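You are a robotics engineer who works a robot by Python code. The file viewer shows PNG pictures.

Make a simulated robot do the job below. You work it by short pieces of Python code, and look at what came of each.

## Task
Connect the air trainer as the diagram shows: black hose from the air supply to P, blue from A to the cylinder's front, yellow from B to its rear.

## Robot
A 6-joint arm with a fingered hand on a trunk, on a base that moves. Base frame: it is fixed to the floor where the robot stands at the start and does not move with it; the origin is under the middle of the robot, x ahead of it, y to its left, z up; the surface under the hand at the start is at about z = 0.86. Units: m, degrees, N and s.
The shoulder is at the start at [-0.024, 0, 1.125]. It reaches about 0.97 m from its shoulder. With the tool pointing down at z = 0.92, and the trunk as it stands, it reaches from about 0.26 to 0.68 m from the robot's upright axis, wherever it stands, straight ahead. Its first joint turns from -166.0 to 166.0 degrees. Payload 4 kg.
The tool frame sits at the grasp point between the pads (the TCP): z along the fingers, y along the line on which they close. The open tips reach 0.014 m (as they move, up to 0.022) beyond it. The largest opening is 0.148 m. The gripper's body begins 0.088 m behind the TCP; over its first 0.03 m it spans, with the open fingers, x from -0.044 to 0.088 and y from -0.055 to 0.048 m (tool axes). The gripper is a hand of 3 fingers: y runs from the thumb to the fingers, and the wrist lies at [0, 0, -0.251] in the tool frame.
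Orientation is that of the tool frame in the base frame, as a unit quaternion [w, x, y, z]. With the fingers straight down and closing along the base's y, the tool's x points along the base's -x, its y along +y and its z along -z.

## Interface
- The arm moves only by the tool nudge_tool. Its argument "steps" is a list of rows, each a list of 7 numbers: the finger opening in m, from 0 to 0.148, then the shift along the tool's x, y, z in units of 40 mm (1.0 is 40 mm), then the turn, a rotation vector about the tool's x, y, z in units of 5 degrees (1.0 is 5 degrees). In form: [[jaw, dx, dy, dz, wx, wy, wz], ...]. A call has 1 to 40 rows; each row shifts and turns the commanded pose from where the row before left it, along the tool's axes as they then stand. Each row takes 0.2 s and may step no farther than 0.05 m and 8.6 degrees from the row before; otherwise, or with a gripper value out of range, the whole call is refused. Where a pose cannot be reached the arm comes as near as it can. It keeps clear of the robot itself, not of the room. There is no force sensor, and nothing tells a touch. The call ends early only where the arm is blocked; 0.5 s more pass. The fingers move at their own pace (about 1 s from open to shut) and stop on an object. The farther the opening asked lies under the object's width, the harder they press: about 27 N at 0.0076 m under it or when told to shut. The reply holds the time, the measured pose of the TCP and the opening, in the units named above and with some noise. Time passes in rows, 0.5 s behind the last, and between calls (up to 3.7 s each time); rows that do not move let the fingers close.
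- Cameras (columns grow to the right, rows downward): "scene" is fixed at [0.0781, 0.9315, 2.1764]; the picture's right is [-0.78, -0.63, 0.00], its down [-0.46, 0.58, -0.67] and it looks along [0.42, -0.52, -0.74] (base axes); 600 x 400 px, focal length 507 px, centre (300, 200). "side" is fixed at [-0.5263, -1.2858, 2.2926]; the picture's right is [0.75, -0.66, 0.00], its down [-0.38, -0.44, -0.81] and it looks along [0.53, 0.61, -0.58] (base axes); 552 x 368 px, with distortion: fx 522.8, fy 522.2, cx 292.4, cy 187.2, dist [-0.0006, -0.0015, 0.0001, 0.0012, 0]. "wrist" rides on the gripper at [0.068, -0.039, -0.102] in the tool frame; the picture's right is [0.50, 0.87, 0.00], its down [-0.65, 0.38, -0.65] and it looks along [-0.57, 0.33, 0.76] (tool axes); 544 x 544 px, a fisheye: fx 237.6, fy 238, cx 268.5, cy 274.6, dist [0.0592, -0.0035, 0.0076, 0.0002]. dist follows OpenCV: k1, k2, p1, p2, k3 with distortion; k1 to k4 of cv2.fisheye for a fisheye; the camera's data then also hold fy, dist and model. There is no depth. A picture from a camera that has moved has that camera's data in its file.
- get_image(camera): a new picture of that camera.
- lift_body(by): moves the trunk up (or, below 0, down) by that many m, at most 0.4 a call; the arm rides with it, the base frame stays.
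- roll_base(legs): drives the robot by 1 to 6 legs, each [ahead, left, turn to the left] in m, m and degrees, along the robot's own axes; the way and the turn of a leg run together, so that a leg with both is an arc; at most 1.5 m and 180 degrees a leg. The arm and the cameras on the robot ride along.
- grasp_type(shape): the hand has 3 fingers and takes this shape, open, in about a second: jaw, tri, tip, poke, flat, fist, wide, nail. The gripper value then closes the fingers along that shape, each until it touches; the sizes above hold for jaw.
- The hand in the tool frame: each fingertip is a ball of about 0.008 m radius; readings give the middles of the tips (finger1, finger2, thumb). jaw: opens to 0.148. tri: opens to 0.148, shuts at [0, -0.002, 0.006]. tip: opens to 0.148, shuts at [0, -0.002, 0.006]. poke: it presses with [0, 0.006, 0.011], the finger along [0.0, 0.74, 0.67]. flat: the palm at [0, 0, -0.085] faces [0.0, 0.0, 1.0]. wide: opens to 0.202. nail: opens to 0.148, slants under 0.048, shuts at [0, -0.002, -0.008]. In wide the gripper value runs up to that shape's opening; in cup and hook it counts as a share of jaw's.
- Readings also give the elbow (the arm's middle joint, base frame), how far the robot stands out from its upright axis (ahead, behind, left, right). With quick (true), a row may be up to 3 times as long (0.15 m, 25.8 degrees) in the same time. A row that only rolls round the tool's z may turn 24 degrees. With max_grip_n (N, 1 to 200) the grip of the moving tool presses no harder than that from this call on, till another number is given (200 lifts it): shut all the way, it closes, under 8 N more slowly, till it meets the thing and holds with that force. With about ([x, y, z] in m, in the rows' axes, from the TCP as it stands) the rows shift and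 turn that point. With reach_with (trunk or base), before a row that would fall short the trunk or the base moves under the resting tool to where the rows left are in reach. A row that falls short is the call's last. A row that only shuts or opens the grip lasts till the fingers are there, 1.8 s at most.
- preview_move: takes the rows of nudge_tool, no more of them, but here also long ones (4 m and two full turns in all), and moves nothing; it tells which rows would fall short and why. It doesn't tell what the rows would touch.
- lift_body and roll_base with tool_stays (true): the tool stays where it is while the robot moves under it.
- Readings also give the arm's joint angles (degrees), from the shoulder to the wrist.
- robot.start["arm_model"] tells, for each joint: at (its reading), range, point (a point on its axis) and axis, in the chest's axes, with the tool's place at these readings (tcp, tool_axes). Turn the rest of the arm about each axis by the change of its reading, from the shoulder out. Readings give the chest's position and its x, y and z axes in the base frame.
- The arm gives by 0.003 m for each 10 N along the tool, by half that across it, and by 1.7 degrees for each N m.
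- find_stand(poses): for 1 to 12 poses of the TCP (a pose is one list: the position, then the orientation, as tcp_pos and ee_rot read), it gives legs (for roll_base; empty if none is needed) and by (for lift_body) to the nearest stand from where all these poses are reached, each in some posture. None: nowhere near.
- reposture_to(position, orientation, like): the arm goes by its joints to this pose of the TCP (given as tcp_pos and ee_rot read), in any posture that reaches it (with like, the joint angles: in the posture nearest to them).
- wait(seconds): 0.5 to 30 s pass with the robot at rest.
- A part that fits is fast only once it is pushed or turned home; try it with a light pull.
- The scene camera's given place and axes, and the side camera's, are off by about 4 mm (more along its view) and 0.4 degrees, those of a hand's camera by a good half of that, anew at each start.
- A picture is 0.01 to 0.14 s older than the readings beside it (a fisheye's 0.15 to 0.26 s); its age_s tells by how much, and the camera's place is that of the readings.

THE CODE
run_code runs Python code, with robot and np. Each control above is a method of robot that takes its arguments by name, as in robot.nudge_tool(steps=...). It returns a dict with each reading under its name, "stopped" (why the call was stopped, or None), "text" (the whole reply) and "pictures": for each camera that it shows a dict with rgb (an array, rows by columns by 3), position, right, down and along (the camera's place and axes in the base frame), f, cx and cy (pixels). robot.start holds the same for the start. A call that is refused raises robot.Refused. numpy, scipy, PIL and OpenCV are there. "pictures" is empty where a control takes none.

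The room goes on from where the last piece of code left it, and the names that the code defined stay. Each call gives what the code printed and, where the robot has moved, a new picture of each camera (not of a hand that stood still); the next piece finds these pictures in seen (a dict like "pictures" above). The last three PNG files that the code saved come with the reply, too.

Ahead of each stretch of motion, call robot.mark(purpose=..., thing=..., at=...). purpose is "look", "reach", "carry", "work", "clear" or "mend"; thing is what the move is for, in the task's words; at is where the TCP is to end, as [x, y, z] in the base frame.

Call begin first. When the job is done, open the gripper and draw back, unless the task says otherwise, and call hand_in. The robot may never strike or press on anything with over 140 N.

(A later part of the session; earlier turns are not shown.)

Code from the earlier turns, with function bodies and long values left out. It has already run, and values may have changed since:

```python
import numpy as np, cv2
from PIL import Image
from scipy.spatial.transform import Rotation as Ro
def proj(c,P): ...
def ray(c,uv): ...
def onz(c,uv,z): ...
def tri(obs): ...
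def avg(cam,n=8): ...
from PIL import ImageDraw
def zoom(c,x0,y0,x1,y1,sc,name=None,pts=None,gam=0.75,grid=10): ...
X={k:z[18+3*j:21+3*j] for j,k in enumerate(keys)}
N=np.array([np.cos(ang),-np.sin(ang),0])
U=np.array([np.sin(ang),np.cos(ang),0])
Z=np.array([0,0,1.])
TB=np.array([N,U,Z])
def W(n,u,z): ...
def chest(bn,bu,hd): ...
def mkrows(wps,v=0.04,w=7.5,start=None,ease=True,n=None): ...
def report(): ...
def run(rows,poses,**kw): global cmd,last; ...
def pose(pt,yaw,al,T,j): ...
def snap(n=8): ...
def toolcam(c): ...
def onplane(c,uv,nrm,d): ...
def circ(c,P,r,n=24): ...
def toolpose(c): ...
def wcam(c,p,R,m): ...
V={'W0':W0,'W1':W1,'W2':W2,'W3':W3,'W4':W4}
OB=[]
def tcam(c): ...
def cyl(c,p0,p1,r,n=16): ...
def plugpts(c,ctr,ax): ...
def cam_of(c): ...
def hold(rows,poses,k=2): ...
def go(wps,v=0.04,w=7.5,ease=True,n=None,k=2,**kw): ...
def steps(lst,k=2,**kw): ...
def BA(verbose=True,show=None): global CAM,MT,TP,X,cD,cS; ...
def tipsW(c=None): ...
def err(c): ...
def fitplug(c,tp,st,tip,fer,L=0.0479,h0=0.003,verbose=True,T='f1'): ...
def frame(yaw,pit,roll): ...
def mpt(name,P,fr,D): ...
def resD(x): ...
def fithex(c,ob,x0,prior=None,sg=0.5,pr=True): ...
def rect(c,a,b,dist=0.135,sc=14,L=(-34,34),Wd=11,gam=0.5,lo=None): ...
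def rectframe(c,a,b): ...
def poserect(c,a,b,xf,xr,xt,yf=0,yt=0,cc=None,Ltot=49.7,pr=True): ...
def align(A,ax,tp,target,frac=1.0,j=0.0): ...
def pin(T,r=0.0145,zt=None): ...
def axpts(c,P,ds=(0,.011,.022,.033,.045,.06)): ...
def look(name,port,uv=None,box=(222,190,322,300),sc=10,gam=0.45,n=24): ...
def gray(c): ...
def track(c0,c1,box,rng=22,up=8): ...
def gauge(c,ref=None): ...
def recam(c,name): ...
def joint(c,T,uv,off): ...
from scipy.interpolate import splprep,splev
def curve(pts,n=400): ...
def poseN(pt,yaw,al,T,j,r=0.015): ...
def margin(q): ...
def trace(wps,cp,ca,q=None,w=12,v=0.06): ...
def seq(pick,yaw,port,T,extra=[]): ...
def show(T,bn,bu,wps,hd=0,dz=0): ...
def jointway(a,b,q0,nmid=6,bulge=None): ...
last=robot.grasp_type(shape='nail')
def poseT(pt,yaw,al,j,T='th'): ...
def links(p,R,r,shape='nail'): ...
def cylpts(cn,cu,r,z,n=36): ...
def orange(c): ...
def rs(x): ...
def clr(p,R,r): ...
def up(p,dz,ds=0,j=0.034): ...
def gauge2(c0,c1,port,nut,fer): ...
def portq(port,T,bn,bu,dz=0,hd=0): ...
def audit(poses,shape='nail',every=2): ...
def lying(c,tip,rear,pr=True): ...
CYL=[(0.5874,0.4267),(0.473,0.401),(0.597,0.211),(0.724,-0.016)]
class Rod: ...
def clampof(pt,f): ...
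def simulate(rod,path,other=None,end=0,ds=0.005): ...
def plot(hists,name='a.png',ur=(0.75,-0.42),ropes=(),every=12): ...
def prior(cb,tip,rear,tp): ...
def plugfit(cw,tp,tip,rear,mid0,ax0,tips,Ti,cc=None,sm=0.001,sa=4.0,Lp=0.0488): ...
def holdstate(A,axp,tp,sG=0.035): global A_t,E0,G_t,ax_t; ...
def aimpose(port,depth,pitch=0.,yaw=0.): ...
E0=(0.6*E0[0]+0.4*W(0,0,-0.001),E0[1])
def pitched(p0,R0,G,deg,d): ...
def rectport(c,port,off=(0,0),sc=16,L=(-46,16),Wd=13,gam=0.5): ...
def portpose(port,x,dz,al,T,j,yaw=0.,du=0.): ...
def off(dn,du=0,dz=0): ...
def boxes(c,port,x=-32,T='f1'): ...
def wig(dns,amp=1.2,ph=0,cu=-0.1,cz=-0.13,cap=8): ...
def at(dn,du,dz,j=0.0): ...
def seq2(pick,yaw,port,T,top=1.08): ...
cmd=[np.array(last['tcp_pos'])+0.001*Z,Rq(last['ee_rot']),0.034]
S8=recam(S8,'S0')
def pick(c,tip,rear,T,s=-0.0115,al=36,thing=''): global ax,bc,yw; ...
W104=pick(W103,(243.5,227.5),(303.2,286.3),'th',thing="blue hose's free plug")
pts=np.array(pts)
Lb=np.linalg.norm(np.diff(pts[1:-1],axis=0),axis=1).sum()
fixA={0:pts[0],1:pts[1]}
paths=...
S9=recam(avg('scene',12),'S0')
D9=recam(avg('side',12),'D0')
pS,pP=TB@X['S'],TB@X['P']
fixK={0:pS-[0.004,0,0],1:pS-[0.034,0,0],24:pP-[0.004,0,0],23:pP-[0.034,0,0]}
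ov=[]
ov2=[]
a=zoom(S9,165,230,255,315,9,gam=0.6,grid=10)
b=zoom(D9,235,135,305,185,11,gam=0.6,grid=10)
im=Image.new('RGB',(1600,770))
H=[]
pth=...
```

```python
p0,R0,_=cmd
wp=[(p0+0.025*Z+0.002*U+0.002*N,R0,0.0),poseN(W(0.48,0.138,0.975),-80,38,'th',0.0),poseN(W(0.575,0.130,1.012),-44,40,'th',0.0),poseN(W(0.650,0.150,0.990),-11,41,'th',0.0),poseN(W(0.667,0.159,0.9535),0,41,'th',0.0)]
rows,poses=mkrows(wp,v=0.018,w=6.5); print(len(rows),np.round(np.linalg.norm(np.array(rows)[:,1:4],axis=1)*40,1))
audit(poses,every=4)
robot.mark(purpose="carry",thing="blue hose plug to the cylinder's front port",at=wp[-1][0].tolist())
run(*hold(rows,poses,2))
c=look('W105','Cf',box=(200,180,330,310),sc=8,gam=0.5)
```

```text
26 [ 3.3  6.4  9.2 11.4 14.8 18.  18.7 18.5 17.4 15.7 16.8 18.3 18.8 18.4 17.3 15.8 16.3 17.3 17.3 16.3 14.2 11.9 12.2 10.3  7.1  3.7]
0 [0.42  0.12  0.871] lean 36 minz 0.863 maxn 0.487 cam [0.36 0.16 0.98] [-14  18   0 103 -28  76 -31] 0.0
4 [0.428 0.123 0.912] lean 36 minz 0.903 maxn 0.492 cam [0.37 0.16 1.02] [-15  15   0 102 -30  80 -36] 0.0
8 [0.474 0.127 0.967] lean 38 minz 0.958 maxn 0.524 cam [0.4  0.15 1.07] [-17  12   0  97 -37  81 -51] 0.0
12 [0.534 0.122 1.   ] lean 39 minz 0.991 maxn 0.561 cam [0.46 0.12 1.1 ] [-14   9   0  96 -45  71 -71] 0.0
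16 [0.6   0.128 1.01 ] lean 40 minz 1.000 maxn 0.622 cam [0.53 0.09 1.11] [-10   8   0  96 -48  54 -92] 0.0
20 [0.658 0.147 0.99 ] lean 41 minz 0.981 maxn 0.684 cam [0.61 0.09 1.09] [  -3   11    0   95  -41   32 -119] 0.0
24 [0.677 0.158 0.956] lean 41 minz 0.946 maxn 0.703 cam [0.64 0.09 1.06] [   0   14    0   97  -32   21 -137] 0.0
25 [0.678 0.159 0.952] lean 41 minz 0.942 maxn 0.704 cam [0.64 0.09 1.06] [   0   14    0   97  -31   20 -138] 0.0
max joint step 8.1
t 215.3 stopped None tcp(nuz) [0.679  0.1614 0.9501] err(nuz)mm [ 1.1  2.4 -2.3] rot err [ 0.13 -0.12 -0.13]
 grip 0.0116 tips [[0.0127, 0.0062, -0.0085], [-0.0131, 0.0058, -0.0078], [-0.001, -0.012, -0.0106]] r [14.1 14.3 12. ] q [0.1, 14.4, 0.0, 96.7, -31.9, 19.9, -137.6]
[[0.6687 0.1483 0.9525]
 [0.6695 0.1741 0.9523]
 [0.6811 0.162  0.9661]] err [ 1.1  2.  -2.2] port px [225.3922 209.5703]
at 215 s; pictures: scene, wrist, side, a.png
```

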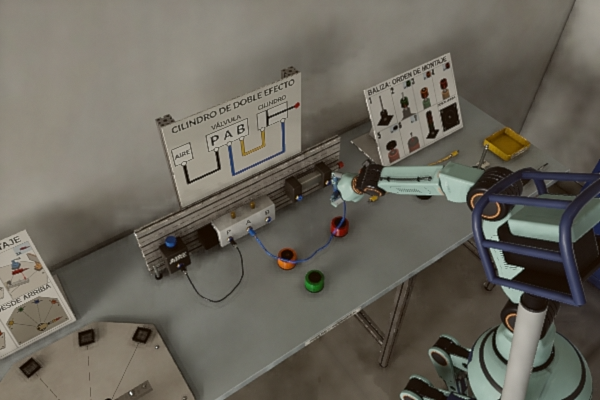

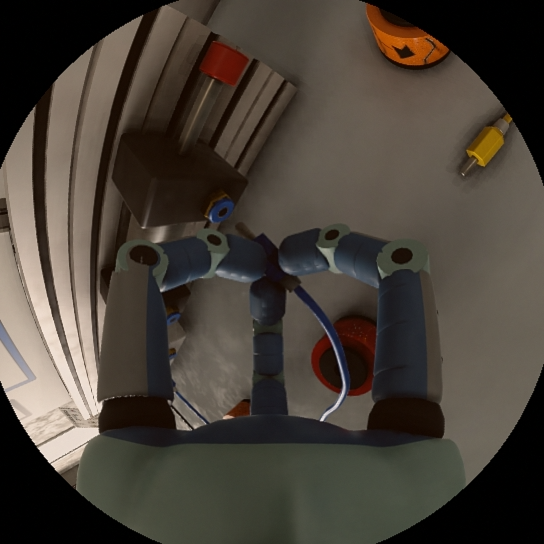

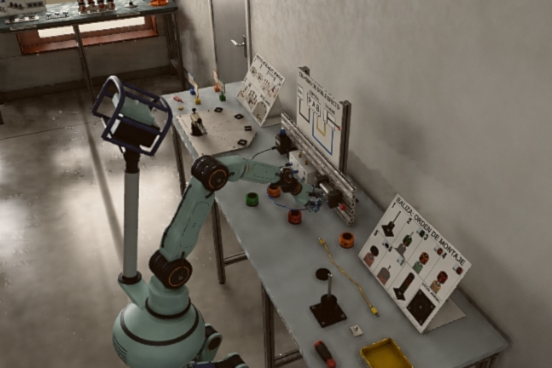

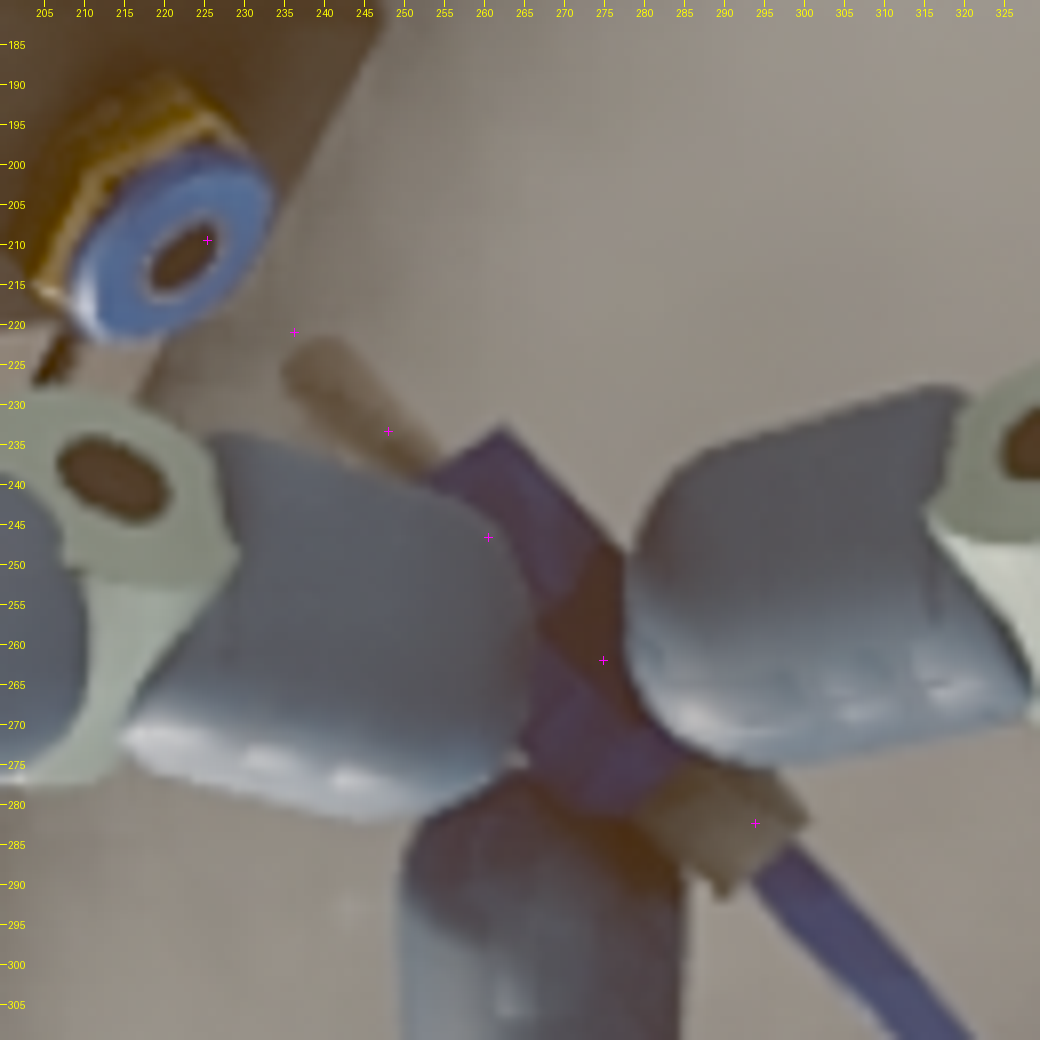

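```python
V['W105']=W105; OB.append(('W105','Cf',(222.4,211.6),0.3)); BA(show=['Cr','Cf'])
cw=CAM['W105']; tp=TP['W105']; print(proj(cw,X['Cf']),proj(cw,X['Cr']))
mid0,ax0=prior(W104,(236.3,225),(296.7,287.3),tp); print(TB@mid0,TB@ax0,proj(cw,[mid0+0.0307*ax0,mid0-0.018*ax0]))
ax0=Ro.from_rotvec(U*np.radians(1.5)).apply(ax0)
A,axp=plugfit(cw,tp,(237.3,223.3),(295.5,287),mid0-0.0003*Z,ax0,last['fingertips'],2)
holdstate(A,axp,tp,0.038); print(TB@E0[0]*1000)
uv=proj(cw,X['Cr']); x,y=int(uv[0]),int(uv[1]); zoom(W105,x-15,y-15,x+15,y+15,20,'a.png',gam=0.45,grid=5,pts=[uv])
for pit in (0,2):
    w=aimpose('Cf',0.0153,pitch=pit); L=links(w[0]+E0[0],w[1],0.012); print(pit,np.degrees(np.arccos(-w[1][2,2])),np.round(L['th'],4).tolist())
```

```text
mount [-0.7411 -0.3878  0.7946  2.9679 -0.5632 -3.3388] sd [0.4141 0.316  0.63   1.3947 1.7387 1.3822] rms 0.4493356547269366
W77 [-0.2 -0.4  0.2 -0.  -0.1 -0.1]
W102 [ 0.4  0.3 -0.1  0.2 -0.1  0. ]
W105 [-0.5 -0.6 -0.8  0.1  0.2 -0.2]
Cf [0.7218 0.1598 0.9501] [0.6 0.5 0.7]
Cr [0.7218 0.2799 0.9501] [0.6 0.5 0.7]
[222.5348 211.542 ] [172.8952 319.3181]
bench L 48.6
[0.677  0.1593 0.9489] [ 0.9956 -0.0339  0.087 ] [[236.1916 224.8892]
 [296.7    287.3   ]]
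tip [0.7078 0.1574 0.951 ] rear [0.6596 0.16   0.9478] L 48.4 yaw -3.2 pitch 3.8 [-0.5 -0.2 -0.2  1.7 -1.3] fingers s,d [(-38.7, 12.4), (-39.3, 14.2), (-26.2, 16.3)]
[ 0.8004  1.2938 -2.9347]
0 37.22262156234179 [[0.7125, 0.1613, 0.9641], [0.7267, 0.162, 0.9818], [0.7258, 0.1619, 1.0181]]
2 39.21940714130339 [[0.7121, 0.1613, 0.9633], [0.7256, 0.162, 0.9814], [0.7234, 0.1619, 1.0177]]
at 215 s; pictures: a.png
```

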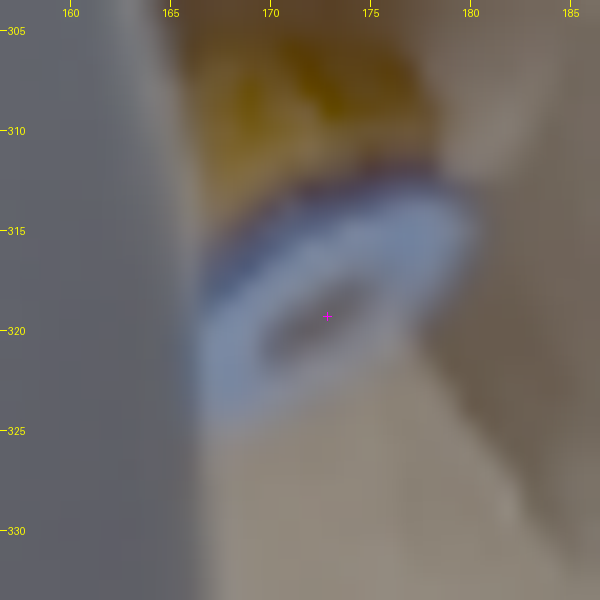

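```python
E0=(0.75*E0[0]+0.25*W(0,0.0005,-0.0013),E0[1])
w=aimpose('Cf',-0.003,pitch=2.5); print(TB@w[0],np.degrees(np.arccos(-w[1][2,2])))
robot.mark(purpose="carry",thing="blue hose plug to the cylinder's front port",at=w[0].tolist())
go([w],v=0.005,w=2,k=2)
c=look('W106','Cf',box=(210,195,310,300),sc=10,gam=0.5)
```

```text
[0.6889 0.16   0.9518] 39.71864573037705
t 216.4 stopped None tcp(nuz) [0.6909 0.1615 0.9504] err(nuz)mm [ 2.   1.5 -1.4] rot err [-0.42  0.05 -0.19]
 grip 0.0116 tips [[0.0127, 0.0062, -0.0085], [-0.0131, 0.0058, -0.0078], [0.0001, -0.0123, -0.0088]] r [14.1 14.3 12.3] q [1.4, 16.0, 0.0, 93.3, -20.6, 21.0, -151.8]
[[0.6812 0.148  0.9533]
 [0.6806 0.1739 0.9529]
 [0.6946 0.1614 0.9653]] err [ 1.8  1.2 -1.1] port px [237.1004 220.788 ]
at 216 s; pictures: scene, wrist, side, a.png
```

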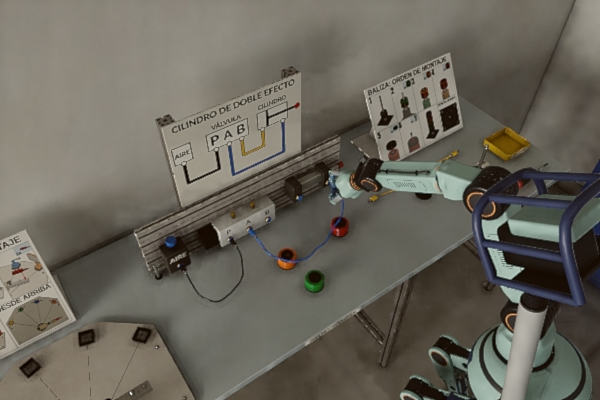

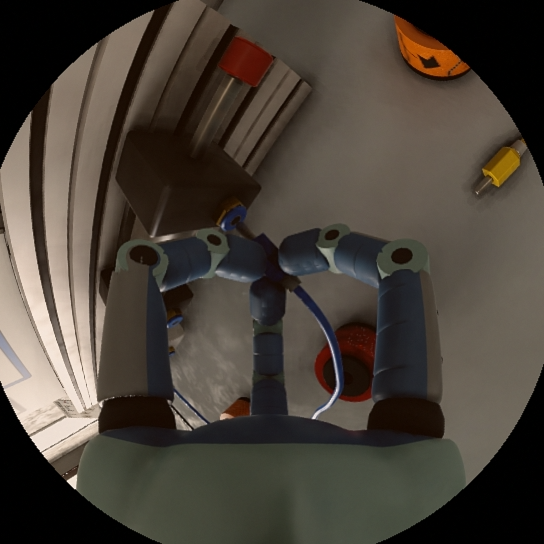

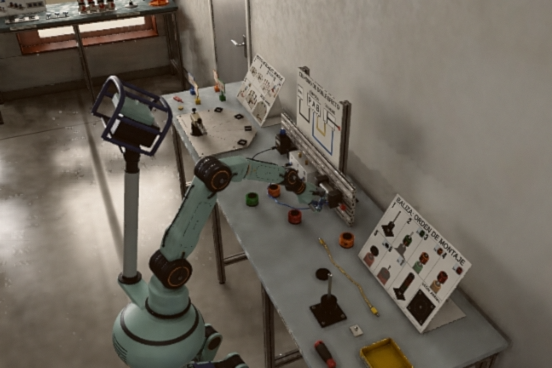

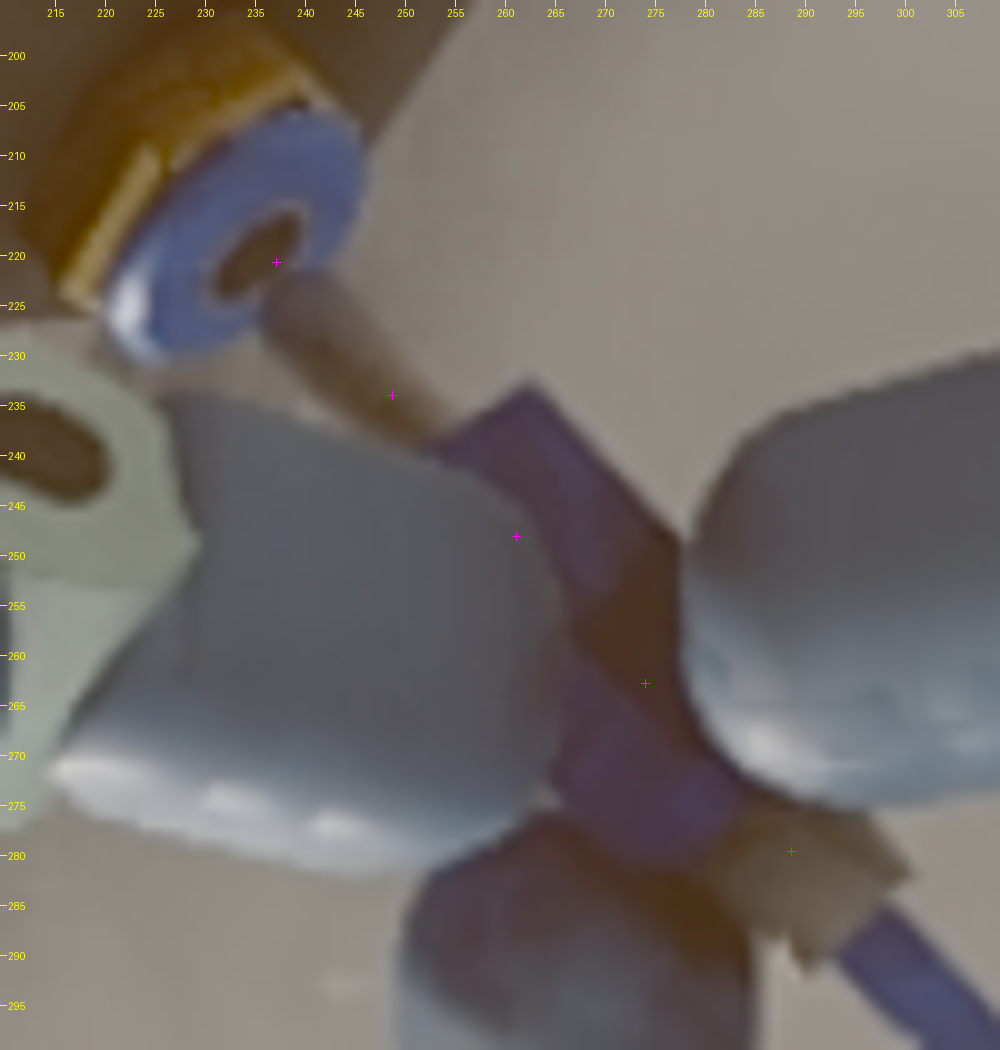

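```python
p0,R0,_=cmd
robot.mark(purpose="work",thing="blue hose plug into the cylinder's front port",at=(p0+0.008*N).tolist())
steps([(p0+d*0.001*N,R0,0.0) for d in (2,4.2,6.3,8)],k=2)
W107=snap(20); print(tipsW(W107),np.round(TB@err(W107)*1000,1))
im=Image.new('RGB',(1120,416*2)); im.paste(rectport(W106,'Cf',L=(-54,16)),(0,0)); im.paste(rectport(W107,'Cf',L=(-54,16)),(0,416)); im.save('a.png')
```

```text
t 217.7 stopped None tcp(nuz) [0.6981 0.162  0.9506] err(nuz)mm [ 1.1  2.  -1.2] rot err [-0.42  0.05 -0.19]
 grip 0.0115 tips [[0.0127, 0.0062, -0.0085], [-0.0131, 0.0058, -0.0078], [0.0001, -0.0098, -0.0114]] r [14.1 14.3  9.8] q [1.7, 17.1, 0.0, 91.5, -19.4, 21.6, -153.1]
[[0.6879 0.149  0.9526]
 [0.6873 0.1748 0.9522]
 [0.6977 0.1622 0.965 ]] [ 0.4  2.2 -1.8]
at 218 s; pictures: scene, wrist, side, a.png
```

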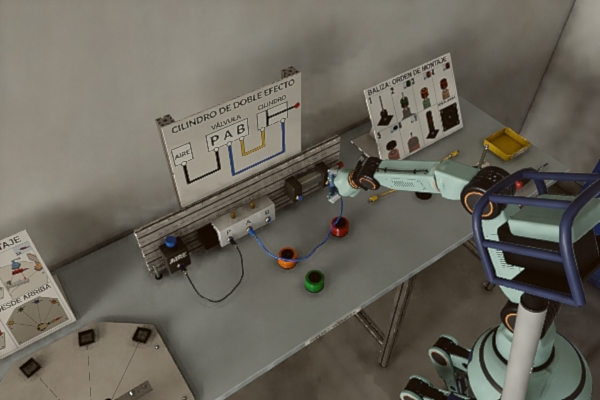

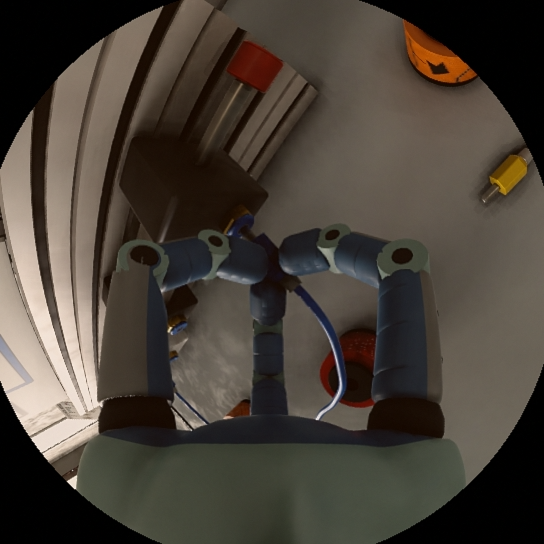

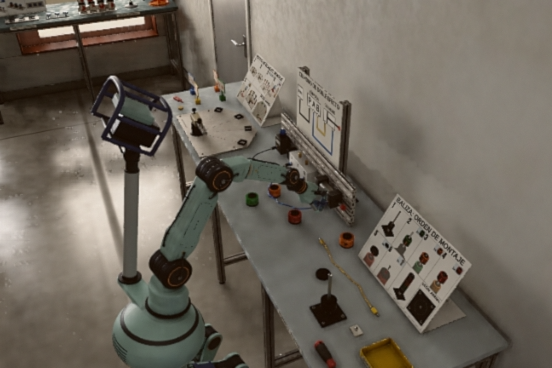

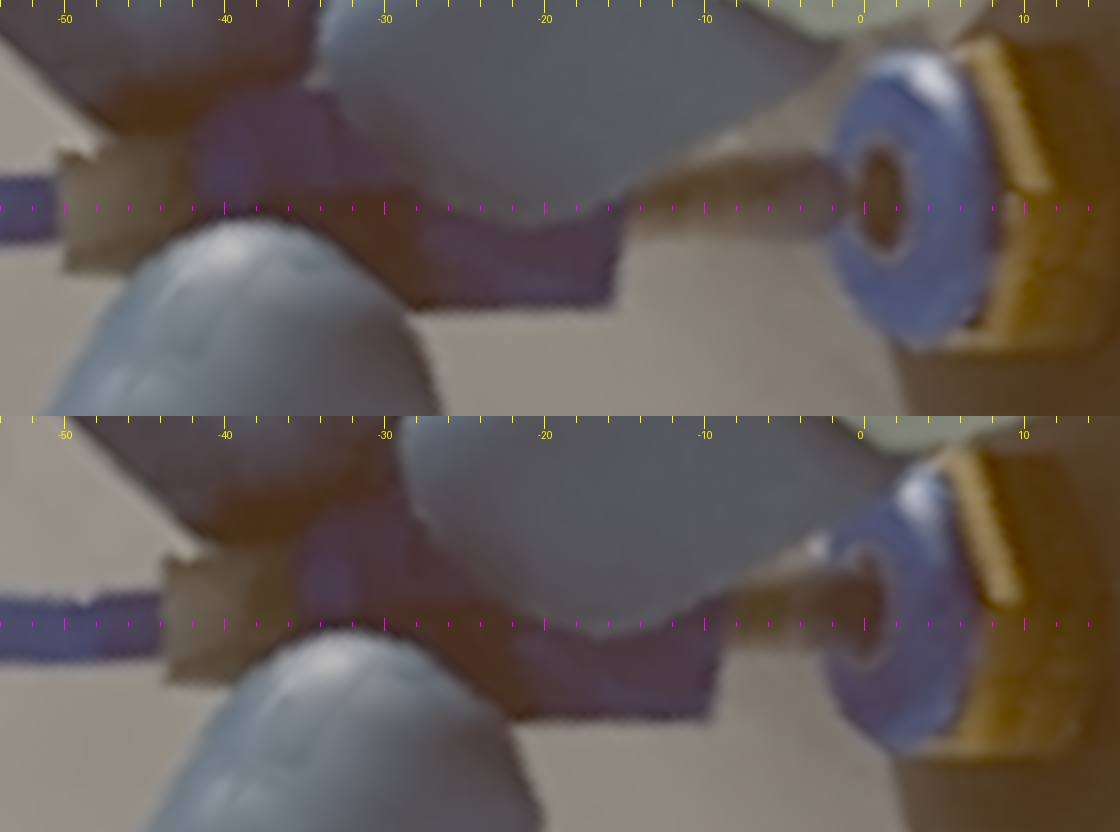

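```python
p0,R0,_=cmd; G=p0+R0@G_t; e107=err(W107)
def pressrows(sched,amp=1.2,ph=0.,cu=0.,cz=0.):
    out=[]
    for i,(dn,a,pit) in enumerate(sched):
        k=min(dn/10,1); out.append(pitched(p0,R0,G,pit,0.001*(dn*N+(cu*k+a*amp*np.sin(ph+i*np.pi/2))*U+(cz*k+a*amp*np.cos(ph+i*np.pi/2))*Z)))
    return out
robot.mark(purpose="work",thing="blue hose plug into the cylinder's front port",at=(p0+0.018*N).tolist())
steps([(p0,R0,0.0)]+pressrows([(2,0,1),(4.5,0.5,2),(7,1,3),(9,1,3.5),(11,1,4),(12.7,1,4),(14.2,1,4),(15.5,1,4),(16.7,1,4),(17.5,1,4),(17.5,0,4)],cu=-0.3,cz=-0.3),k=2,max_grip_n=17)
W108=snap(20); print(tipsW(W108),np.round(TB@(err(W108)-e107)*1000,1))
im=Image.new('RGB',(992,416*2)); im.paste(rectport(W107,'Cf'),(0,0)); im.paste(rectport(W108,'Cf',gam=0.42),(0,416)); im.save('a.png')
```

```text
t 221.0 stopped None tcp(nuz) [0.7106 0.1617 0.9519] err(nuz)mm [-3.8  2.  -0.2] rot err [ 0.03  0.59 -0.26]
 grip 0.01 tips [[0.013, 0.0075, -0.0085], [-0.0125, 0.0072, -0.0086], [-0.0003, -0.0064, -0.0113]] r [15.  14.4  6.4] q [1.8, 18.0, 0.0, 91.6, -25.4, 17.7, -147.4]
[[0.6994 0.1482 0.9536]
 [0.6983 0.1737 0.9538]
 [0.707  0.1619 0.9651]] [-4.8 -0.1  2.2]
at 221 s; pictures: scene, wrist, side, a.png
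```

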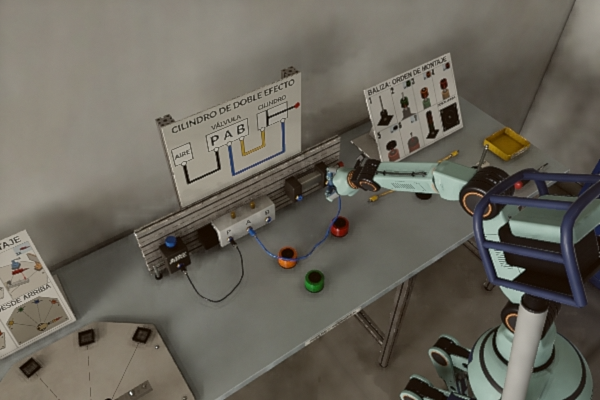

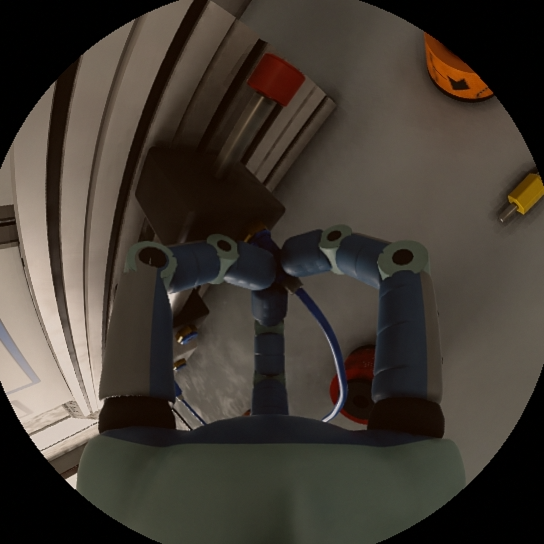

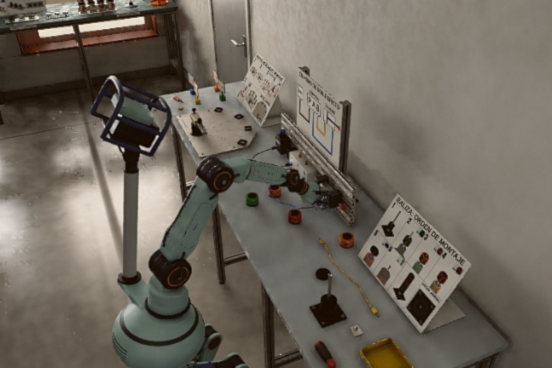

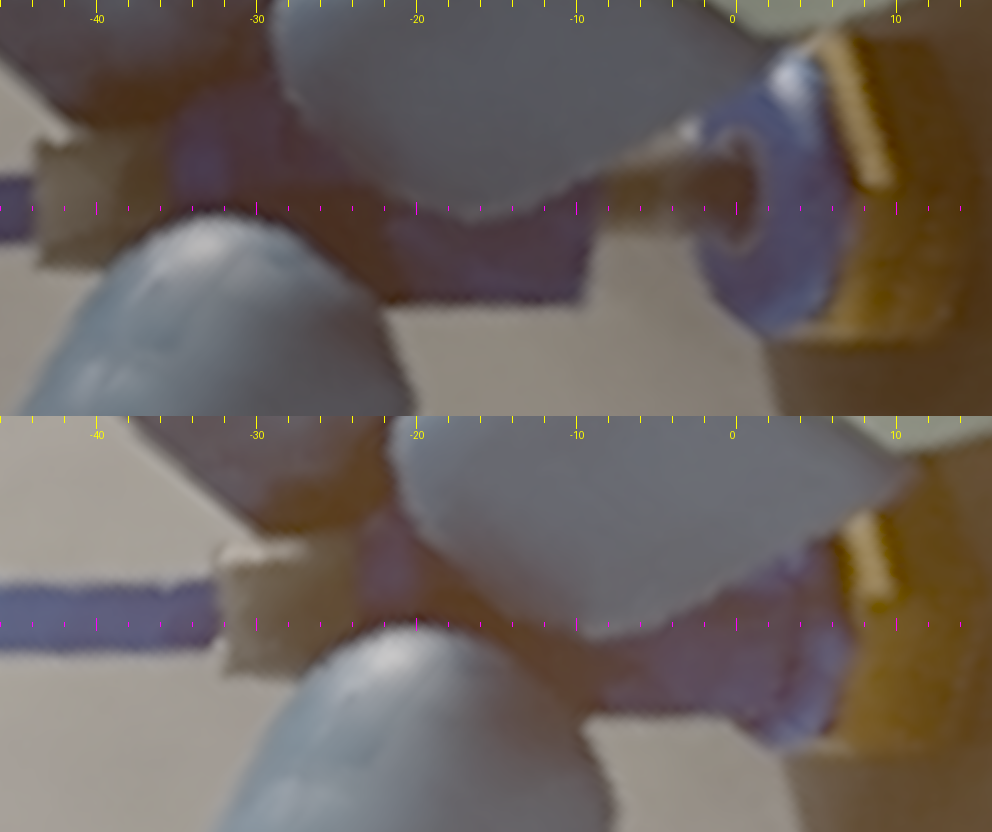

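```python
p0,R0,_=cmd
robot.mark(purpose="work",thing="blue hose plug in the cylinder's front port: light pull",at=at(-11,0,0)[0].tolist())
steps([at(-3,0,0.5),at(-6,0,1),at(-9,0,1.3),at(-11.5,0,1.3)],k=2,max_grip_n=14); W109=snap(20); print(tipsW(W109),np.round(TB@(err(W109)-e107)*1000,1))
im=Image.new('RGB',(992,416*2)); im.paste(rectport(W108,'Cf',gam=0.42),(0,0)); im.paste(rectport(W109,'Cf',gam=0.42),(0,416)); im.save('a.png')
S10=recam(avg('scene',24),'S0'); D10=recam(avg('side',24),'D0')
zoom(S10,230,170,400,300,7,'b.png',gam=0.6,grid=10); zoom(D10,255,160,405,330,6,'c.png',gam=0.6,grid=10)
```

```text
t 222.4 stopped None tcp(nuz) [0.7077 0.1613 0.9527] err(nuz)mm [ 4.8  1.5 -0.7] rot err [-0.09  0.23 -0.24]
 grip 0.0106 tips [[0.013, 0.0043, -0.0079], [-0.013, 0.0047, -0.0076], [0.0001, -0.011, -0.0097]] r [13.7 13.8 11. ] q [1.7, 17.1, 0.0, 93.1, -27.4, 16.8, -145.3]
[[0.699  0.1473 0.9554]
 [0.6976 0.1732 0.9548]
 [0.7082 0.1607 0.9672]] [ 3.6 -1.2  1. ]
at 222 s; pictures: scene, wrist, side, a.png, b.png, c.png
```

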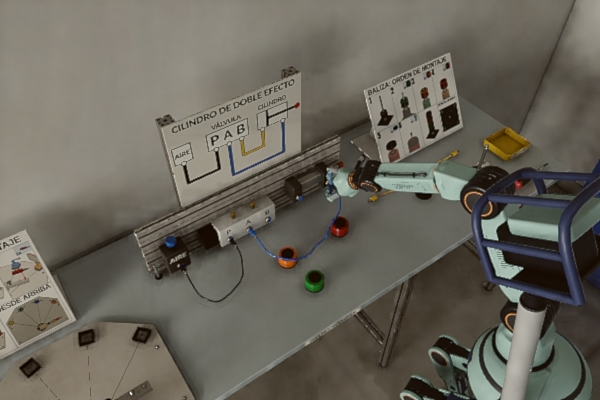

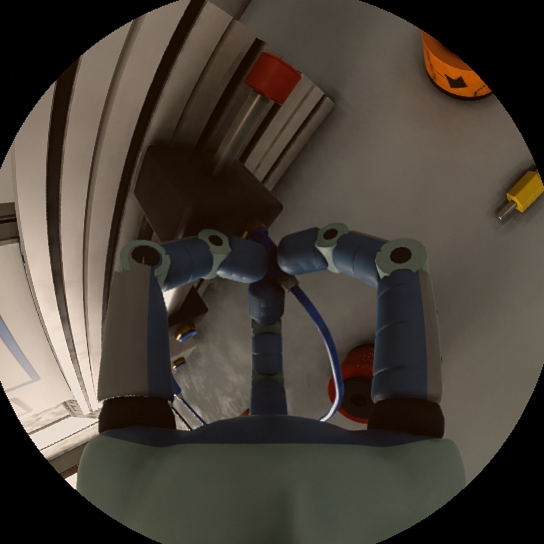

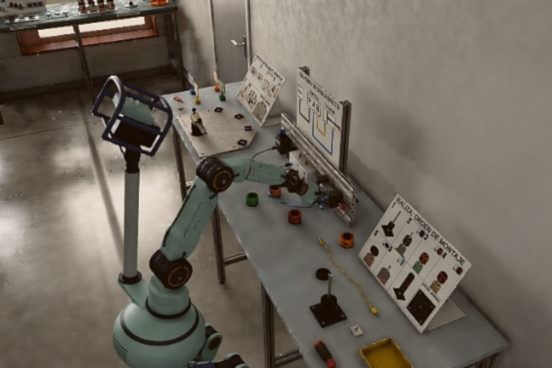

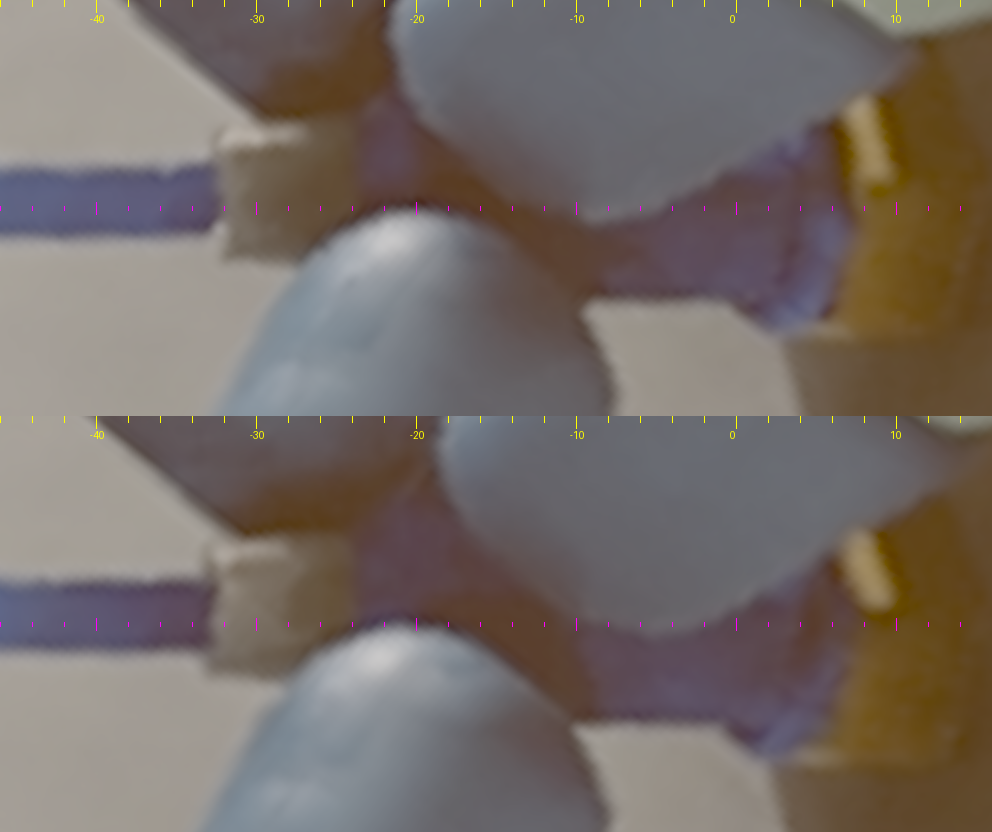

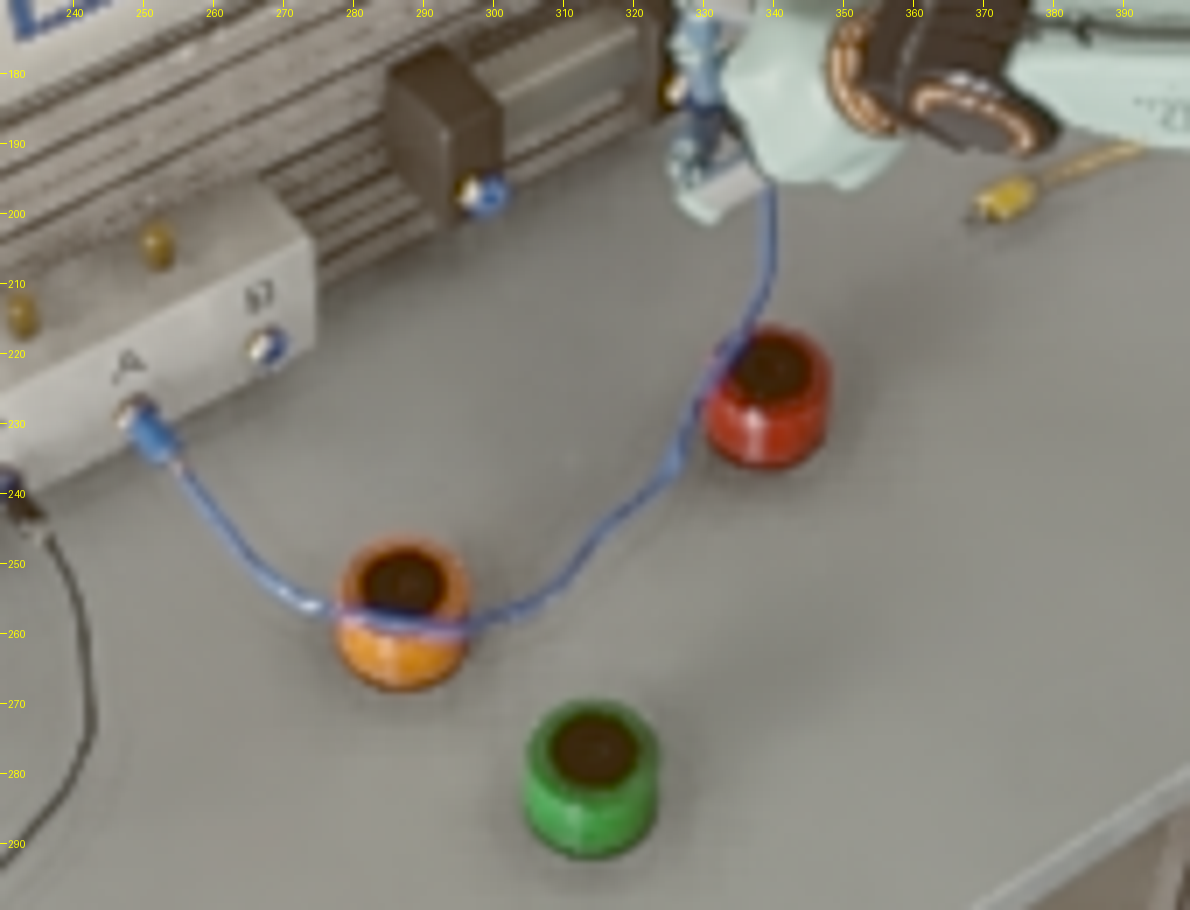

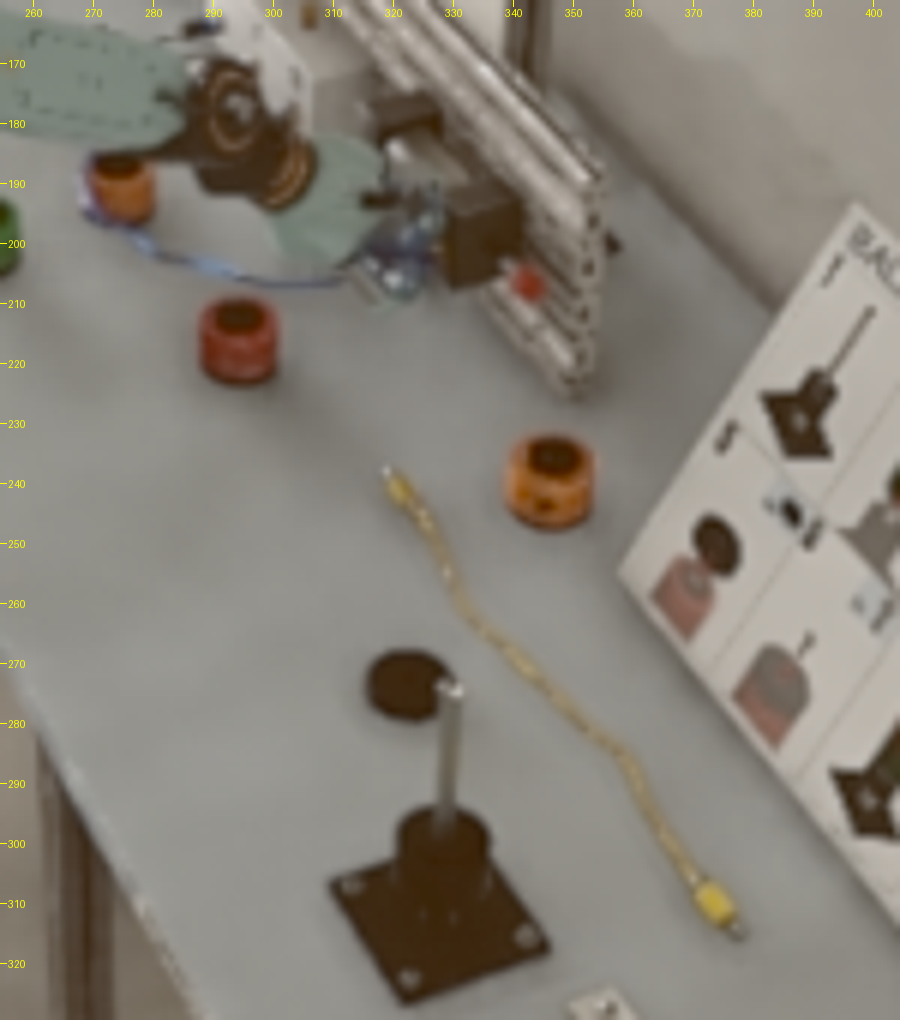

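```python
print('or1',TB@onz(S10,(287,253),0.901),'red',TB@onz(S10,(339.5,222.3),0.901),'green',TB@onz(S10,(314.3,276.5),0.901))
cs=curve([(310,206.5),(302,206.5),(294,205.3),(286,203),(280,201.5),(276,198.5),(271.5,195.5),(268.7,191.5)])
bl=[TB@X['Cf']-[0.034,0,0]]
for uv in [(339.5,200),(339.3,208),(336,217),(331,224),(327.5,231),(325,237.5),(316,245),(309,253),(302,257.3),(294,258.8)]:
    d=ray(S10,uv); ts=np.linspace(1.3,1.8,1000); P=S10['position']+ts[:,None]*d; P=P[(P[:,2]>0.86)&(P[:,2]<0.96)]
    d1=np.linalg.norm(proj(D10,P)[:,None]-cs[None],axis=2).min(1); p=TB@P[d1.argmin()]; print(uv,np.round(p,3),round(d1.min(),1)); bl.append(p)
yel=[TB@onz(D10,uv,0.865) for uv in [(319.5,238.5),(324,244.5),(328,252),(332,262),(341,270),(350,278),(359,286),(364,297),(370.5,306),(376,313)]]; print(np.round(yel,3).tolist(),np.linalg.norm(np.diff(yel[1:-1],axis=0),axis=1).sum())
print('cap',TB@onz(D10,(322.5,273),0.87),'pole base',TB@onz(D10,(328,312),0.865),'sign foot',TB@onz(D10,(357.5,254.5),0.861),TB@onz(D10,(403,313),0.861))
print('pole top',TB@tri([(CAM['S0'],(487,146)),(D10,(329.5,274))])[0])
```

```text
or1 [0.5907 0.4188 0.901 ] red [0.595  0.2106 0.901 ] green [0.4732 0.4001 0.901 ]
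(339.5, 200) [0.645 0.174 0.94 ] 0.0
(339.3, 208) [0.622 0.193 0.935] 0.0
(336, 217) [0.603 0.221 0.927] 0.0
(331, 224) [0.595 0.246 0.918] 0.1
(327.5, 231) [0.581 0.27  0.913] 0.1
(325, 237.5) [0.567 0.291 0.91 ] 0.0
(316, 245) [0.566 0.326 0.899] 0.0
(309, 253) [0.551 0.364 0.903] 0.0
(302, 257.3) [0.56  0.383 0.885] 0.0
(294, 258.8) [0.584 0.397 0.86 ] 1.0
[[0.637, 0.049, 0.865], [0.637, 0.008, 0.865], [0.631, -0.038, 0.865], [0.618, -0.095, 0.865], [0.629, -0.148, 0.865], [0.64, -0.2, 0.865], [0.65, -0.249, 0.865], [0.639, -0.303, 0.865], [0.638, -0.35, 0.865], [0.639, -0.385, 0.865]] 0.3638863560731479
cap [ 0.5548 -0.1378  0.87  ] pole base [ 0.4873 -0.3119  0.865 ] sign foot [ 0.7332 -0.0956  0.861 ] [ 0.7272 -0.4215  0.861 ]
pole top [ 0.4851 -0.3083  1.0483]
at 222 s; pictures: none, as the robot has not moved
```

```python
cw=CAM['W105']
a=zoom(W105,440,95,530,185,7,gam=0.5,grid=10,pts=proj(cw,[W(0.636,0.028+s,0.8675) for s in(-0.0227,0,0.026)])); b=zoom(W105,345,0,475,90,6,gam=0.5,grid=10,pts=proj(cw,cylpts(0.724,-0.016,0.029,0.8605,36)+cylpts(0.724,-0.016,0.029,0.8995,36)))
im=Image.new('RGB',(1420,630)); im.paste(a,(0,0)); im.paste(b,(640,0)); im.save('b.png')
CYL[:]=[(0.5907,0.4188),(0.473,0.400),(0.595,0.2106),(0.724,-0.016)]
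blp=np.array([bl[0]]+bl[1:9]+[(0.555,0.40,0.902),(0.57,0.438,0.903),(0.60,0.46,0.906),(0.64,0.469,0.911),(0.689,0.47,0.919)]); tck,_=splprep(blp.T,s=0.00005); BLUE=np.array(splev(np.linspace(0,1,200),tck)).T
ypts=[(0.636,0.035,0.8675),(0.636,0.005,0.8675),(0.631,-0.038,0.864),(0.618,-0.095,0.863),(0.64,-0.2,0.863),(0.65,-0.249,0.863),(0.638,-0.35,0.8675),(0.638,-0.38,0.8675)]
def tryY(pth,Lg,Wp):
    rod=Rod(ypts,0.36,Lg=Lg,Wp=Wp,ropes=[BLUE]); h,mf=simulate(rod,pth); d=h[-1][-1]-h[-1][-2]; print(Lg,np.round(mf,2),np.round(h[-1][-2],3),'yaw %.0f pitch %.0f'%(np.degrees(np.arctan2(d[1],d[0])),np.degrees(np.arcsin(d[2]/0.03)))); return h
pth=[(0.636,0.019,0.8675,90,0),(0.62,0.03,0.93,92,0),(0.54,0.10,1.04,100,0),(0.47,0.25,1.10,85,0),(0.52,0.36,1.09,45,0),(0.62,0.395,1.02,12,0),(0.665,0.40,0.925,0,0),(0.703,0.40,0.9194,0,0)]
H=[tryY(pth,Lg,Wp) for Lg,Wp in((0.07,0.15),(0.09,0.3),(0.115,0.4))]
plot(H,ropes=[BLUE],every=14)
```

```text
0.07 [0. 0. 0. 0.] [0.515 0.138 0.866] yaw -94 pitch 1
0.09 [0. 0. 0. 0.] [0.507 0.134 0.866] yaw -97 pitch -1
0.115 [0. 0. 0. 0.] [0.482 0.145 0.867] yaw -104 pitch -2
at 222 s; pictures: b.png, a.png
```

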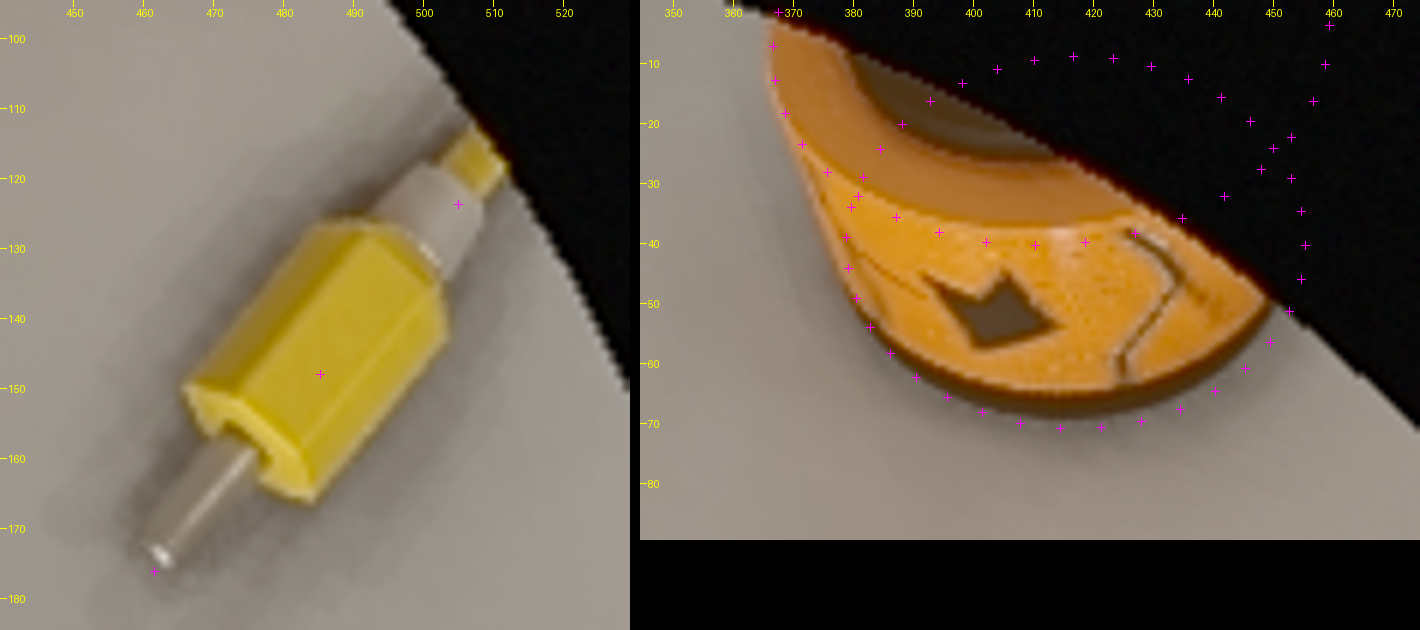

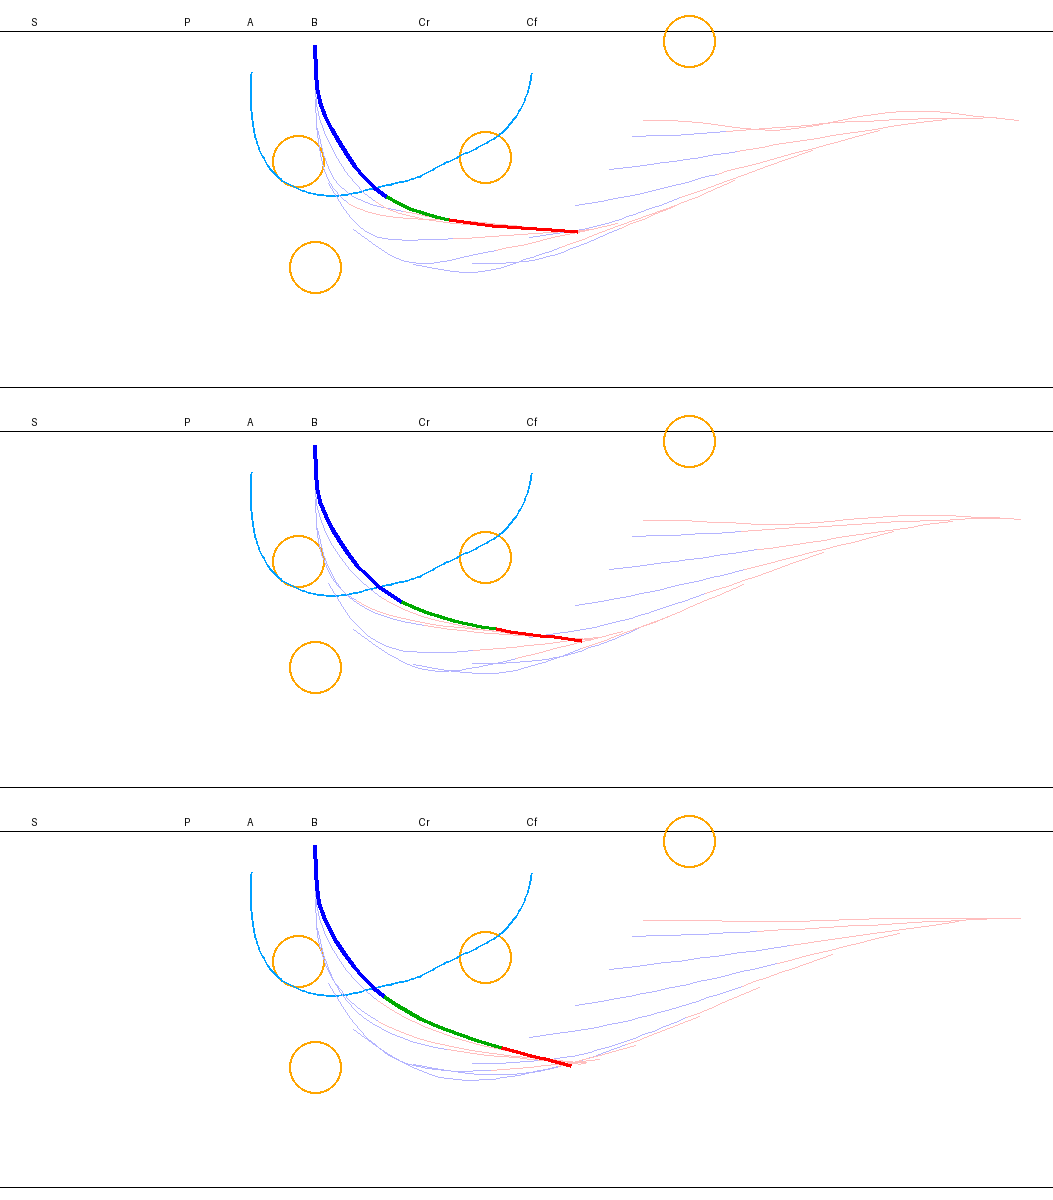

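```python
def tryY(pth,Lg,Wp):
    rod=Rod(ypts,0.36,Lg=Lg,Wp=Wp,ropes=[BLUE]); h,mf=simulate(rod,pth); d=h[-1][-1]-h[-1][-2]
    cap=min(np.hypot(x[x[:,2]<0.885,0]-0.555,x[x[:,2]<0.885,1]+0.138).min() for x in h if (x[:,2]<0.885).any())
    print(' ',Lg,np.round(mf,2),np.round(h[-1][-2],3),'yaw %.0f pitch %.0f'%(np.degrees(np.arctan2(d[1],d[0])),np.degrees(np.arcsin(d[2]/0.03))),'cap %.3f'%cap); return h
PV={'a':[(0.636,0.019,0.8675,90,0),(0.632,0.03,0.93,90,0),(0.59,0.13,1.03,102,0),(0.48,0.25,1.08,100,0),(0.48,0.36,1.08,60,0),(0.60,0.395,1.02,14,0),(0.665,0.40,0.925,0,0),(0.703,0.40,0.9194,0,0)],
    'b':[(0.636,0.019,0.8675,90,0),(0.632,0.035,0.92,90,0),(0.58,0.14,0.99,105,0),(0.46,0.27,1.02,105,0),(0.46,0.38,1.02,60,0),(0.59,0.40,0.99,12,0),(0.665,0.40,0.925,0,0),(0.703,0.40,0.9194,0,0)],
    'c':[(0.636,0.019,0.8675,90,0),(0.632,0.035,0.92,90,0),(0.57,0.13,1.0,100,0),(0.47,0.28,1.04,90,0),(0.51,0.385,1.04,45,0),(0.615,0.40,0.99,10,0),(0.665,0.40,0.925,0,0),(0.703,0.40,0.9194,0,0)]}
H=[]
for k,pth in PV.items():
    print(k); hs=[tryY(pth,Lg,Wp) for Lg,Wp in((0.07,0.15),(0.1,0.3))]; H.append(hs[1])
plot(H,ropes=[BLUE],every=14)
```

```text
a
  0.07 [0. 0. 0. 0.] [0.527 0.135 0.866] yaw -90 pitch 1 cap 0.067
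  0.1 [0. 0. 0. 0.] [0.514 0.133 0.867] yaw -94 pitch -1 cap 0.061
b
  0.07 [0. 0. 0. 0.] [0.524 0.132 0.866] yaw -91 pitch 1 cap 0.064
  0.1 [0. 0. 0. 0.] [0.515 0.131 0.867] yaw -93 pitch -1 cap 0.058
c
  0.07 [0. 0. 0. 0.] [0.525 0.133 0.866] yaw -91 pitch 1 cap 0.057
  0.1 [0. 0. 0. 0.] [0.514 0.131 0.867] yaw -94 pitch -1 cap 0.049
at 222 s; pictures: a.png
```

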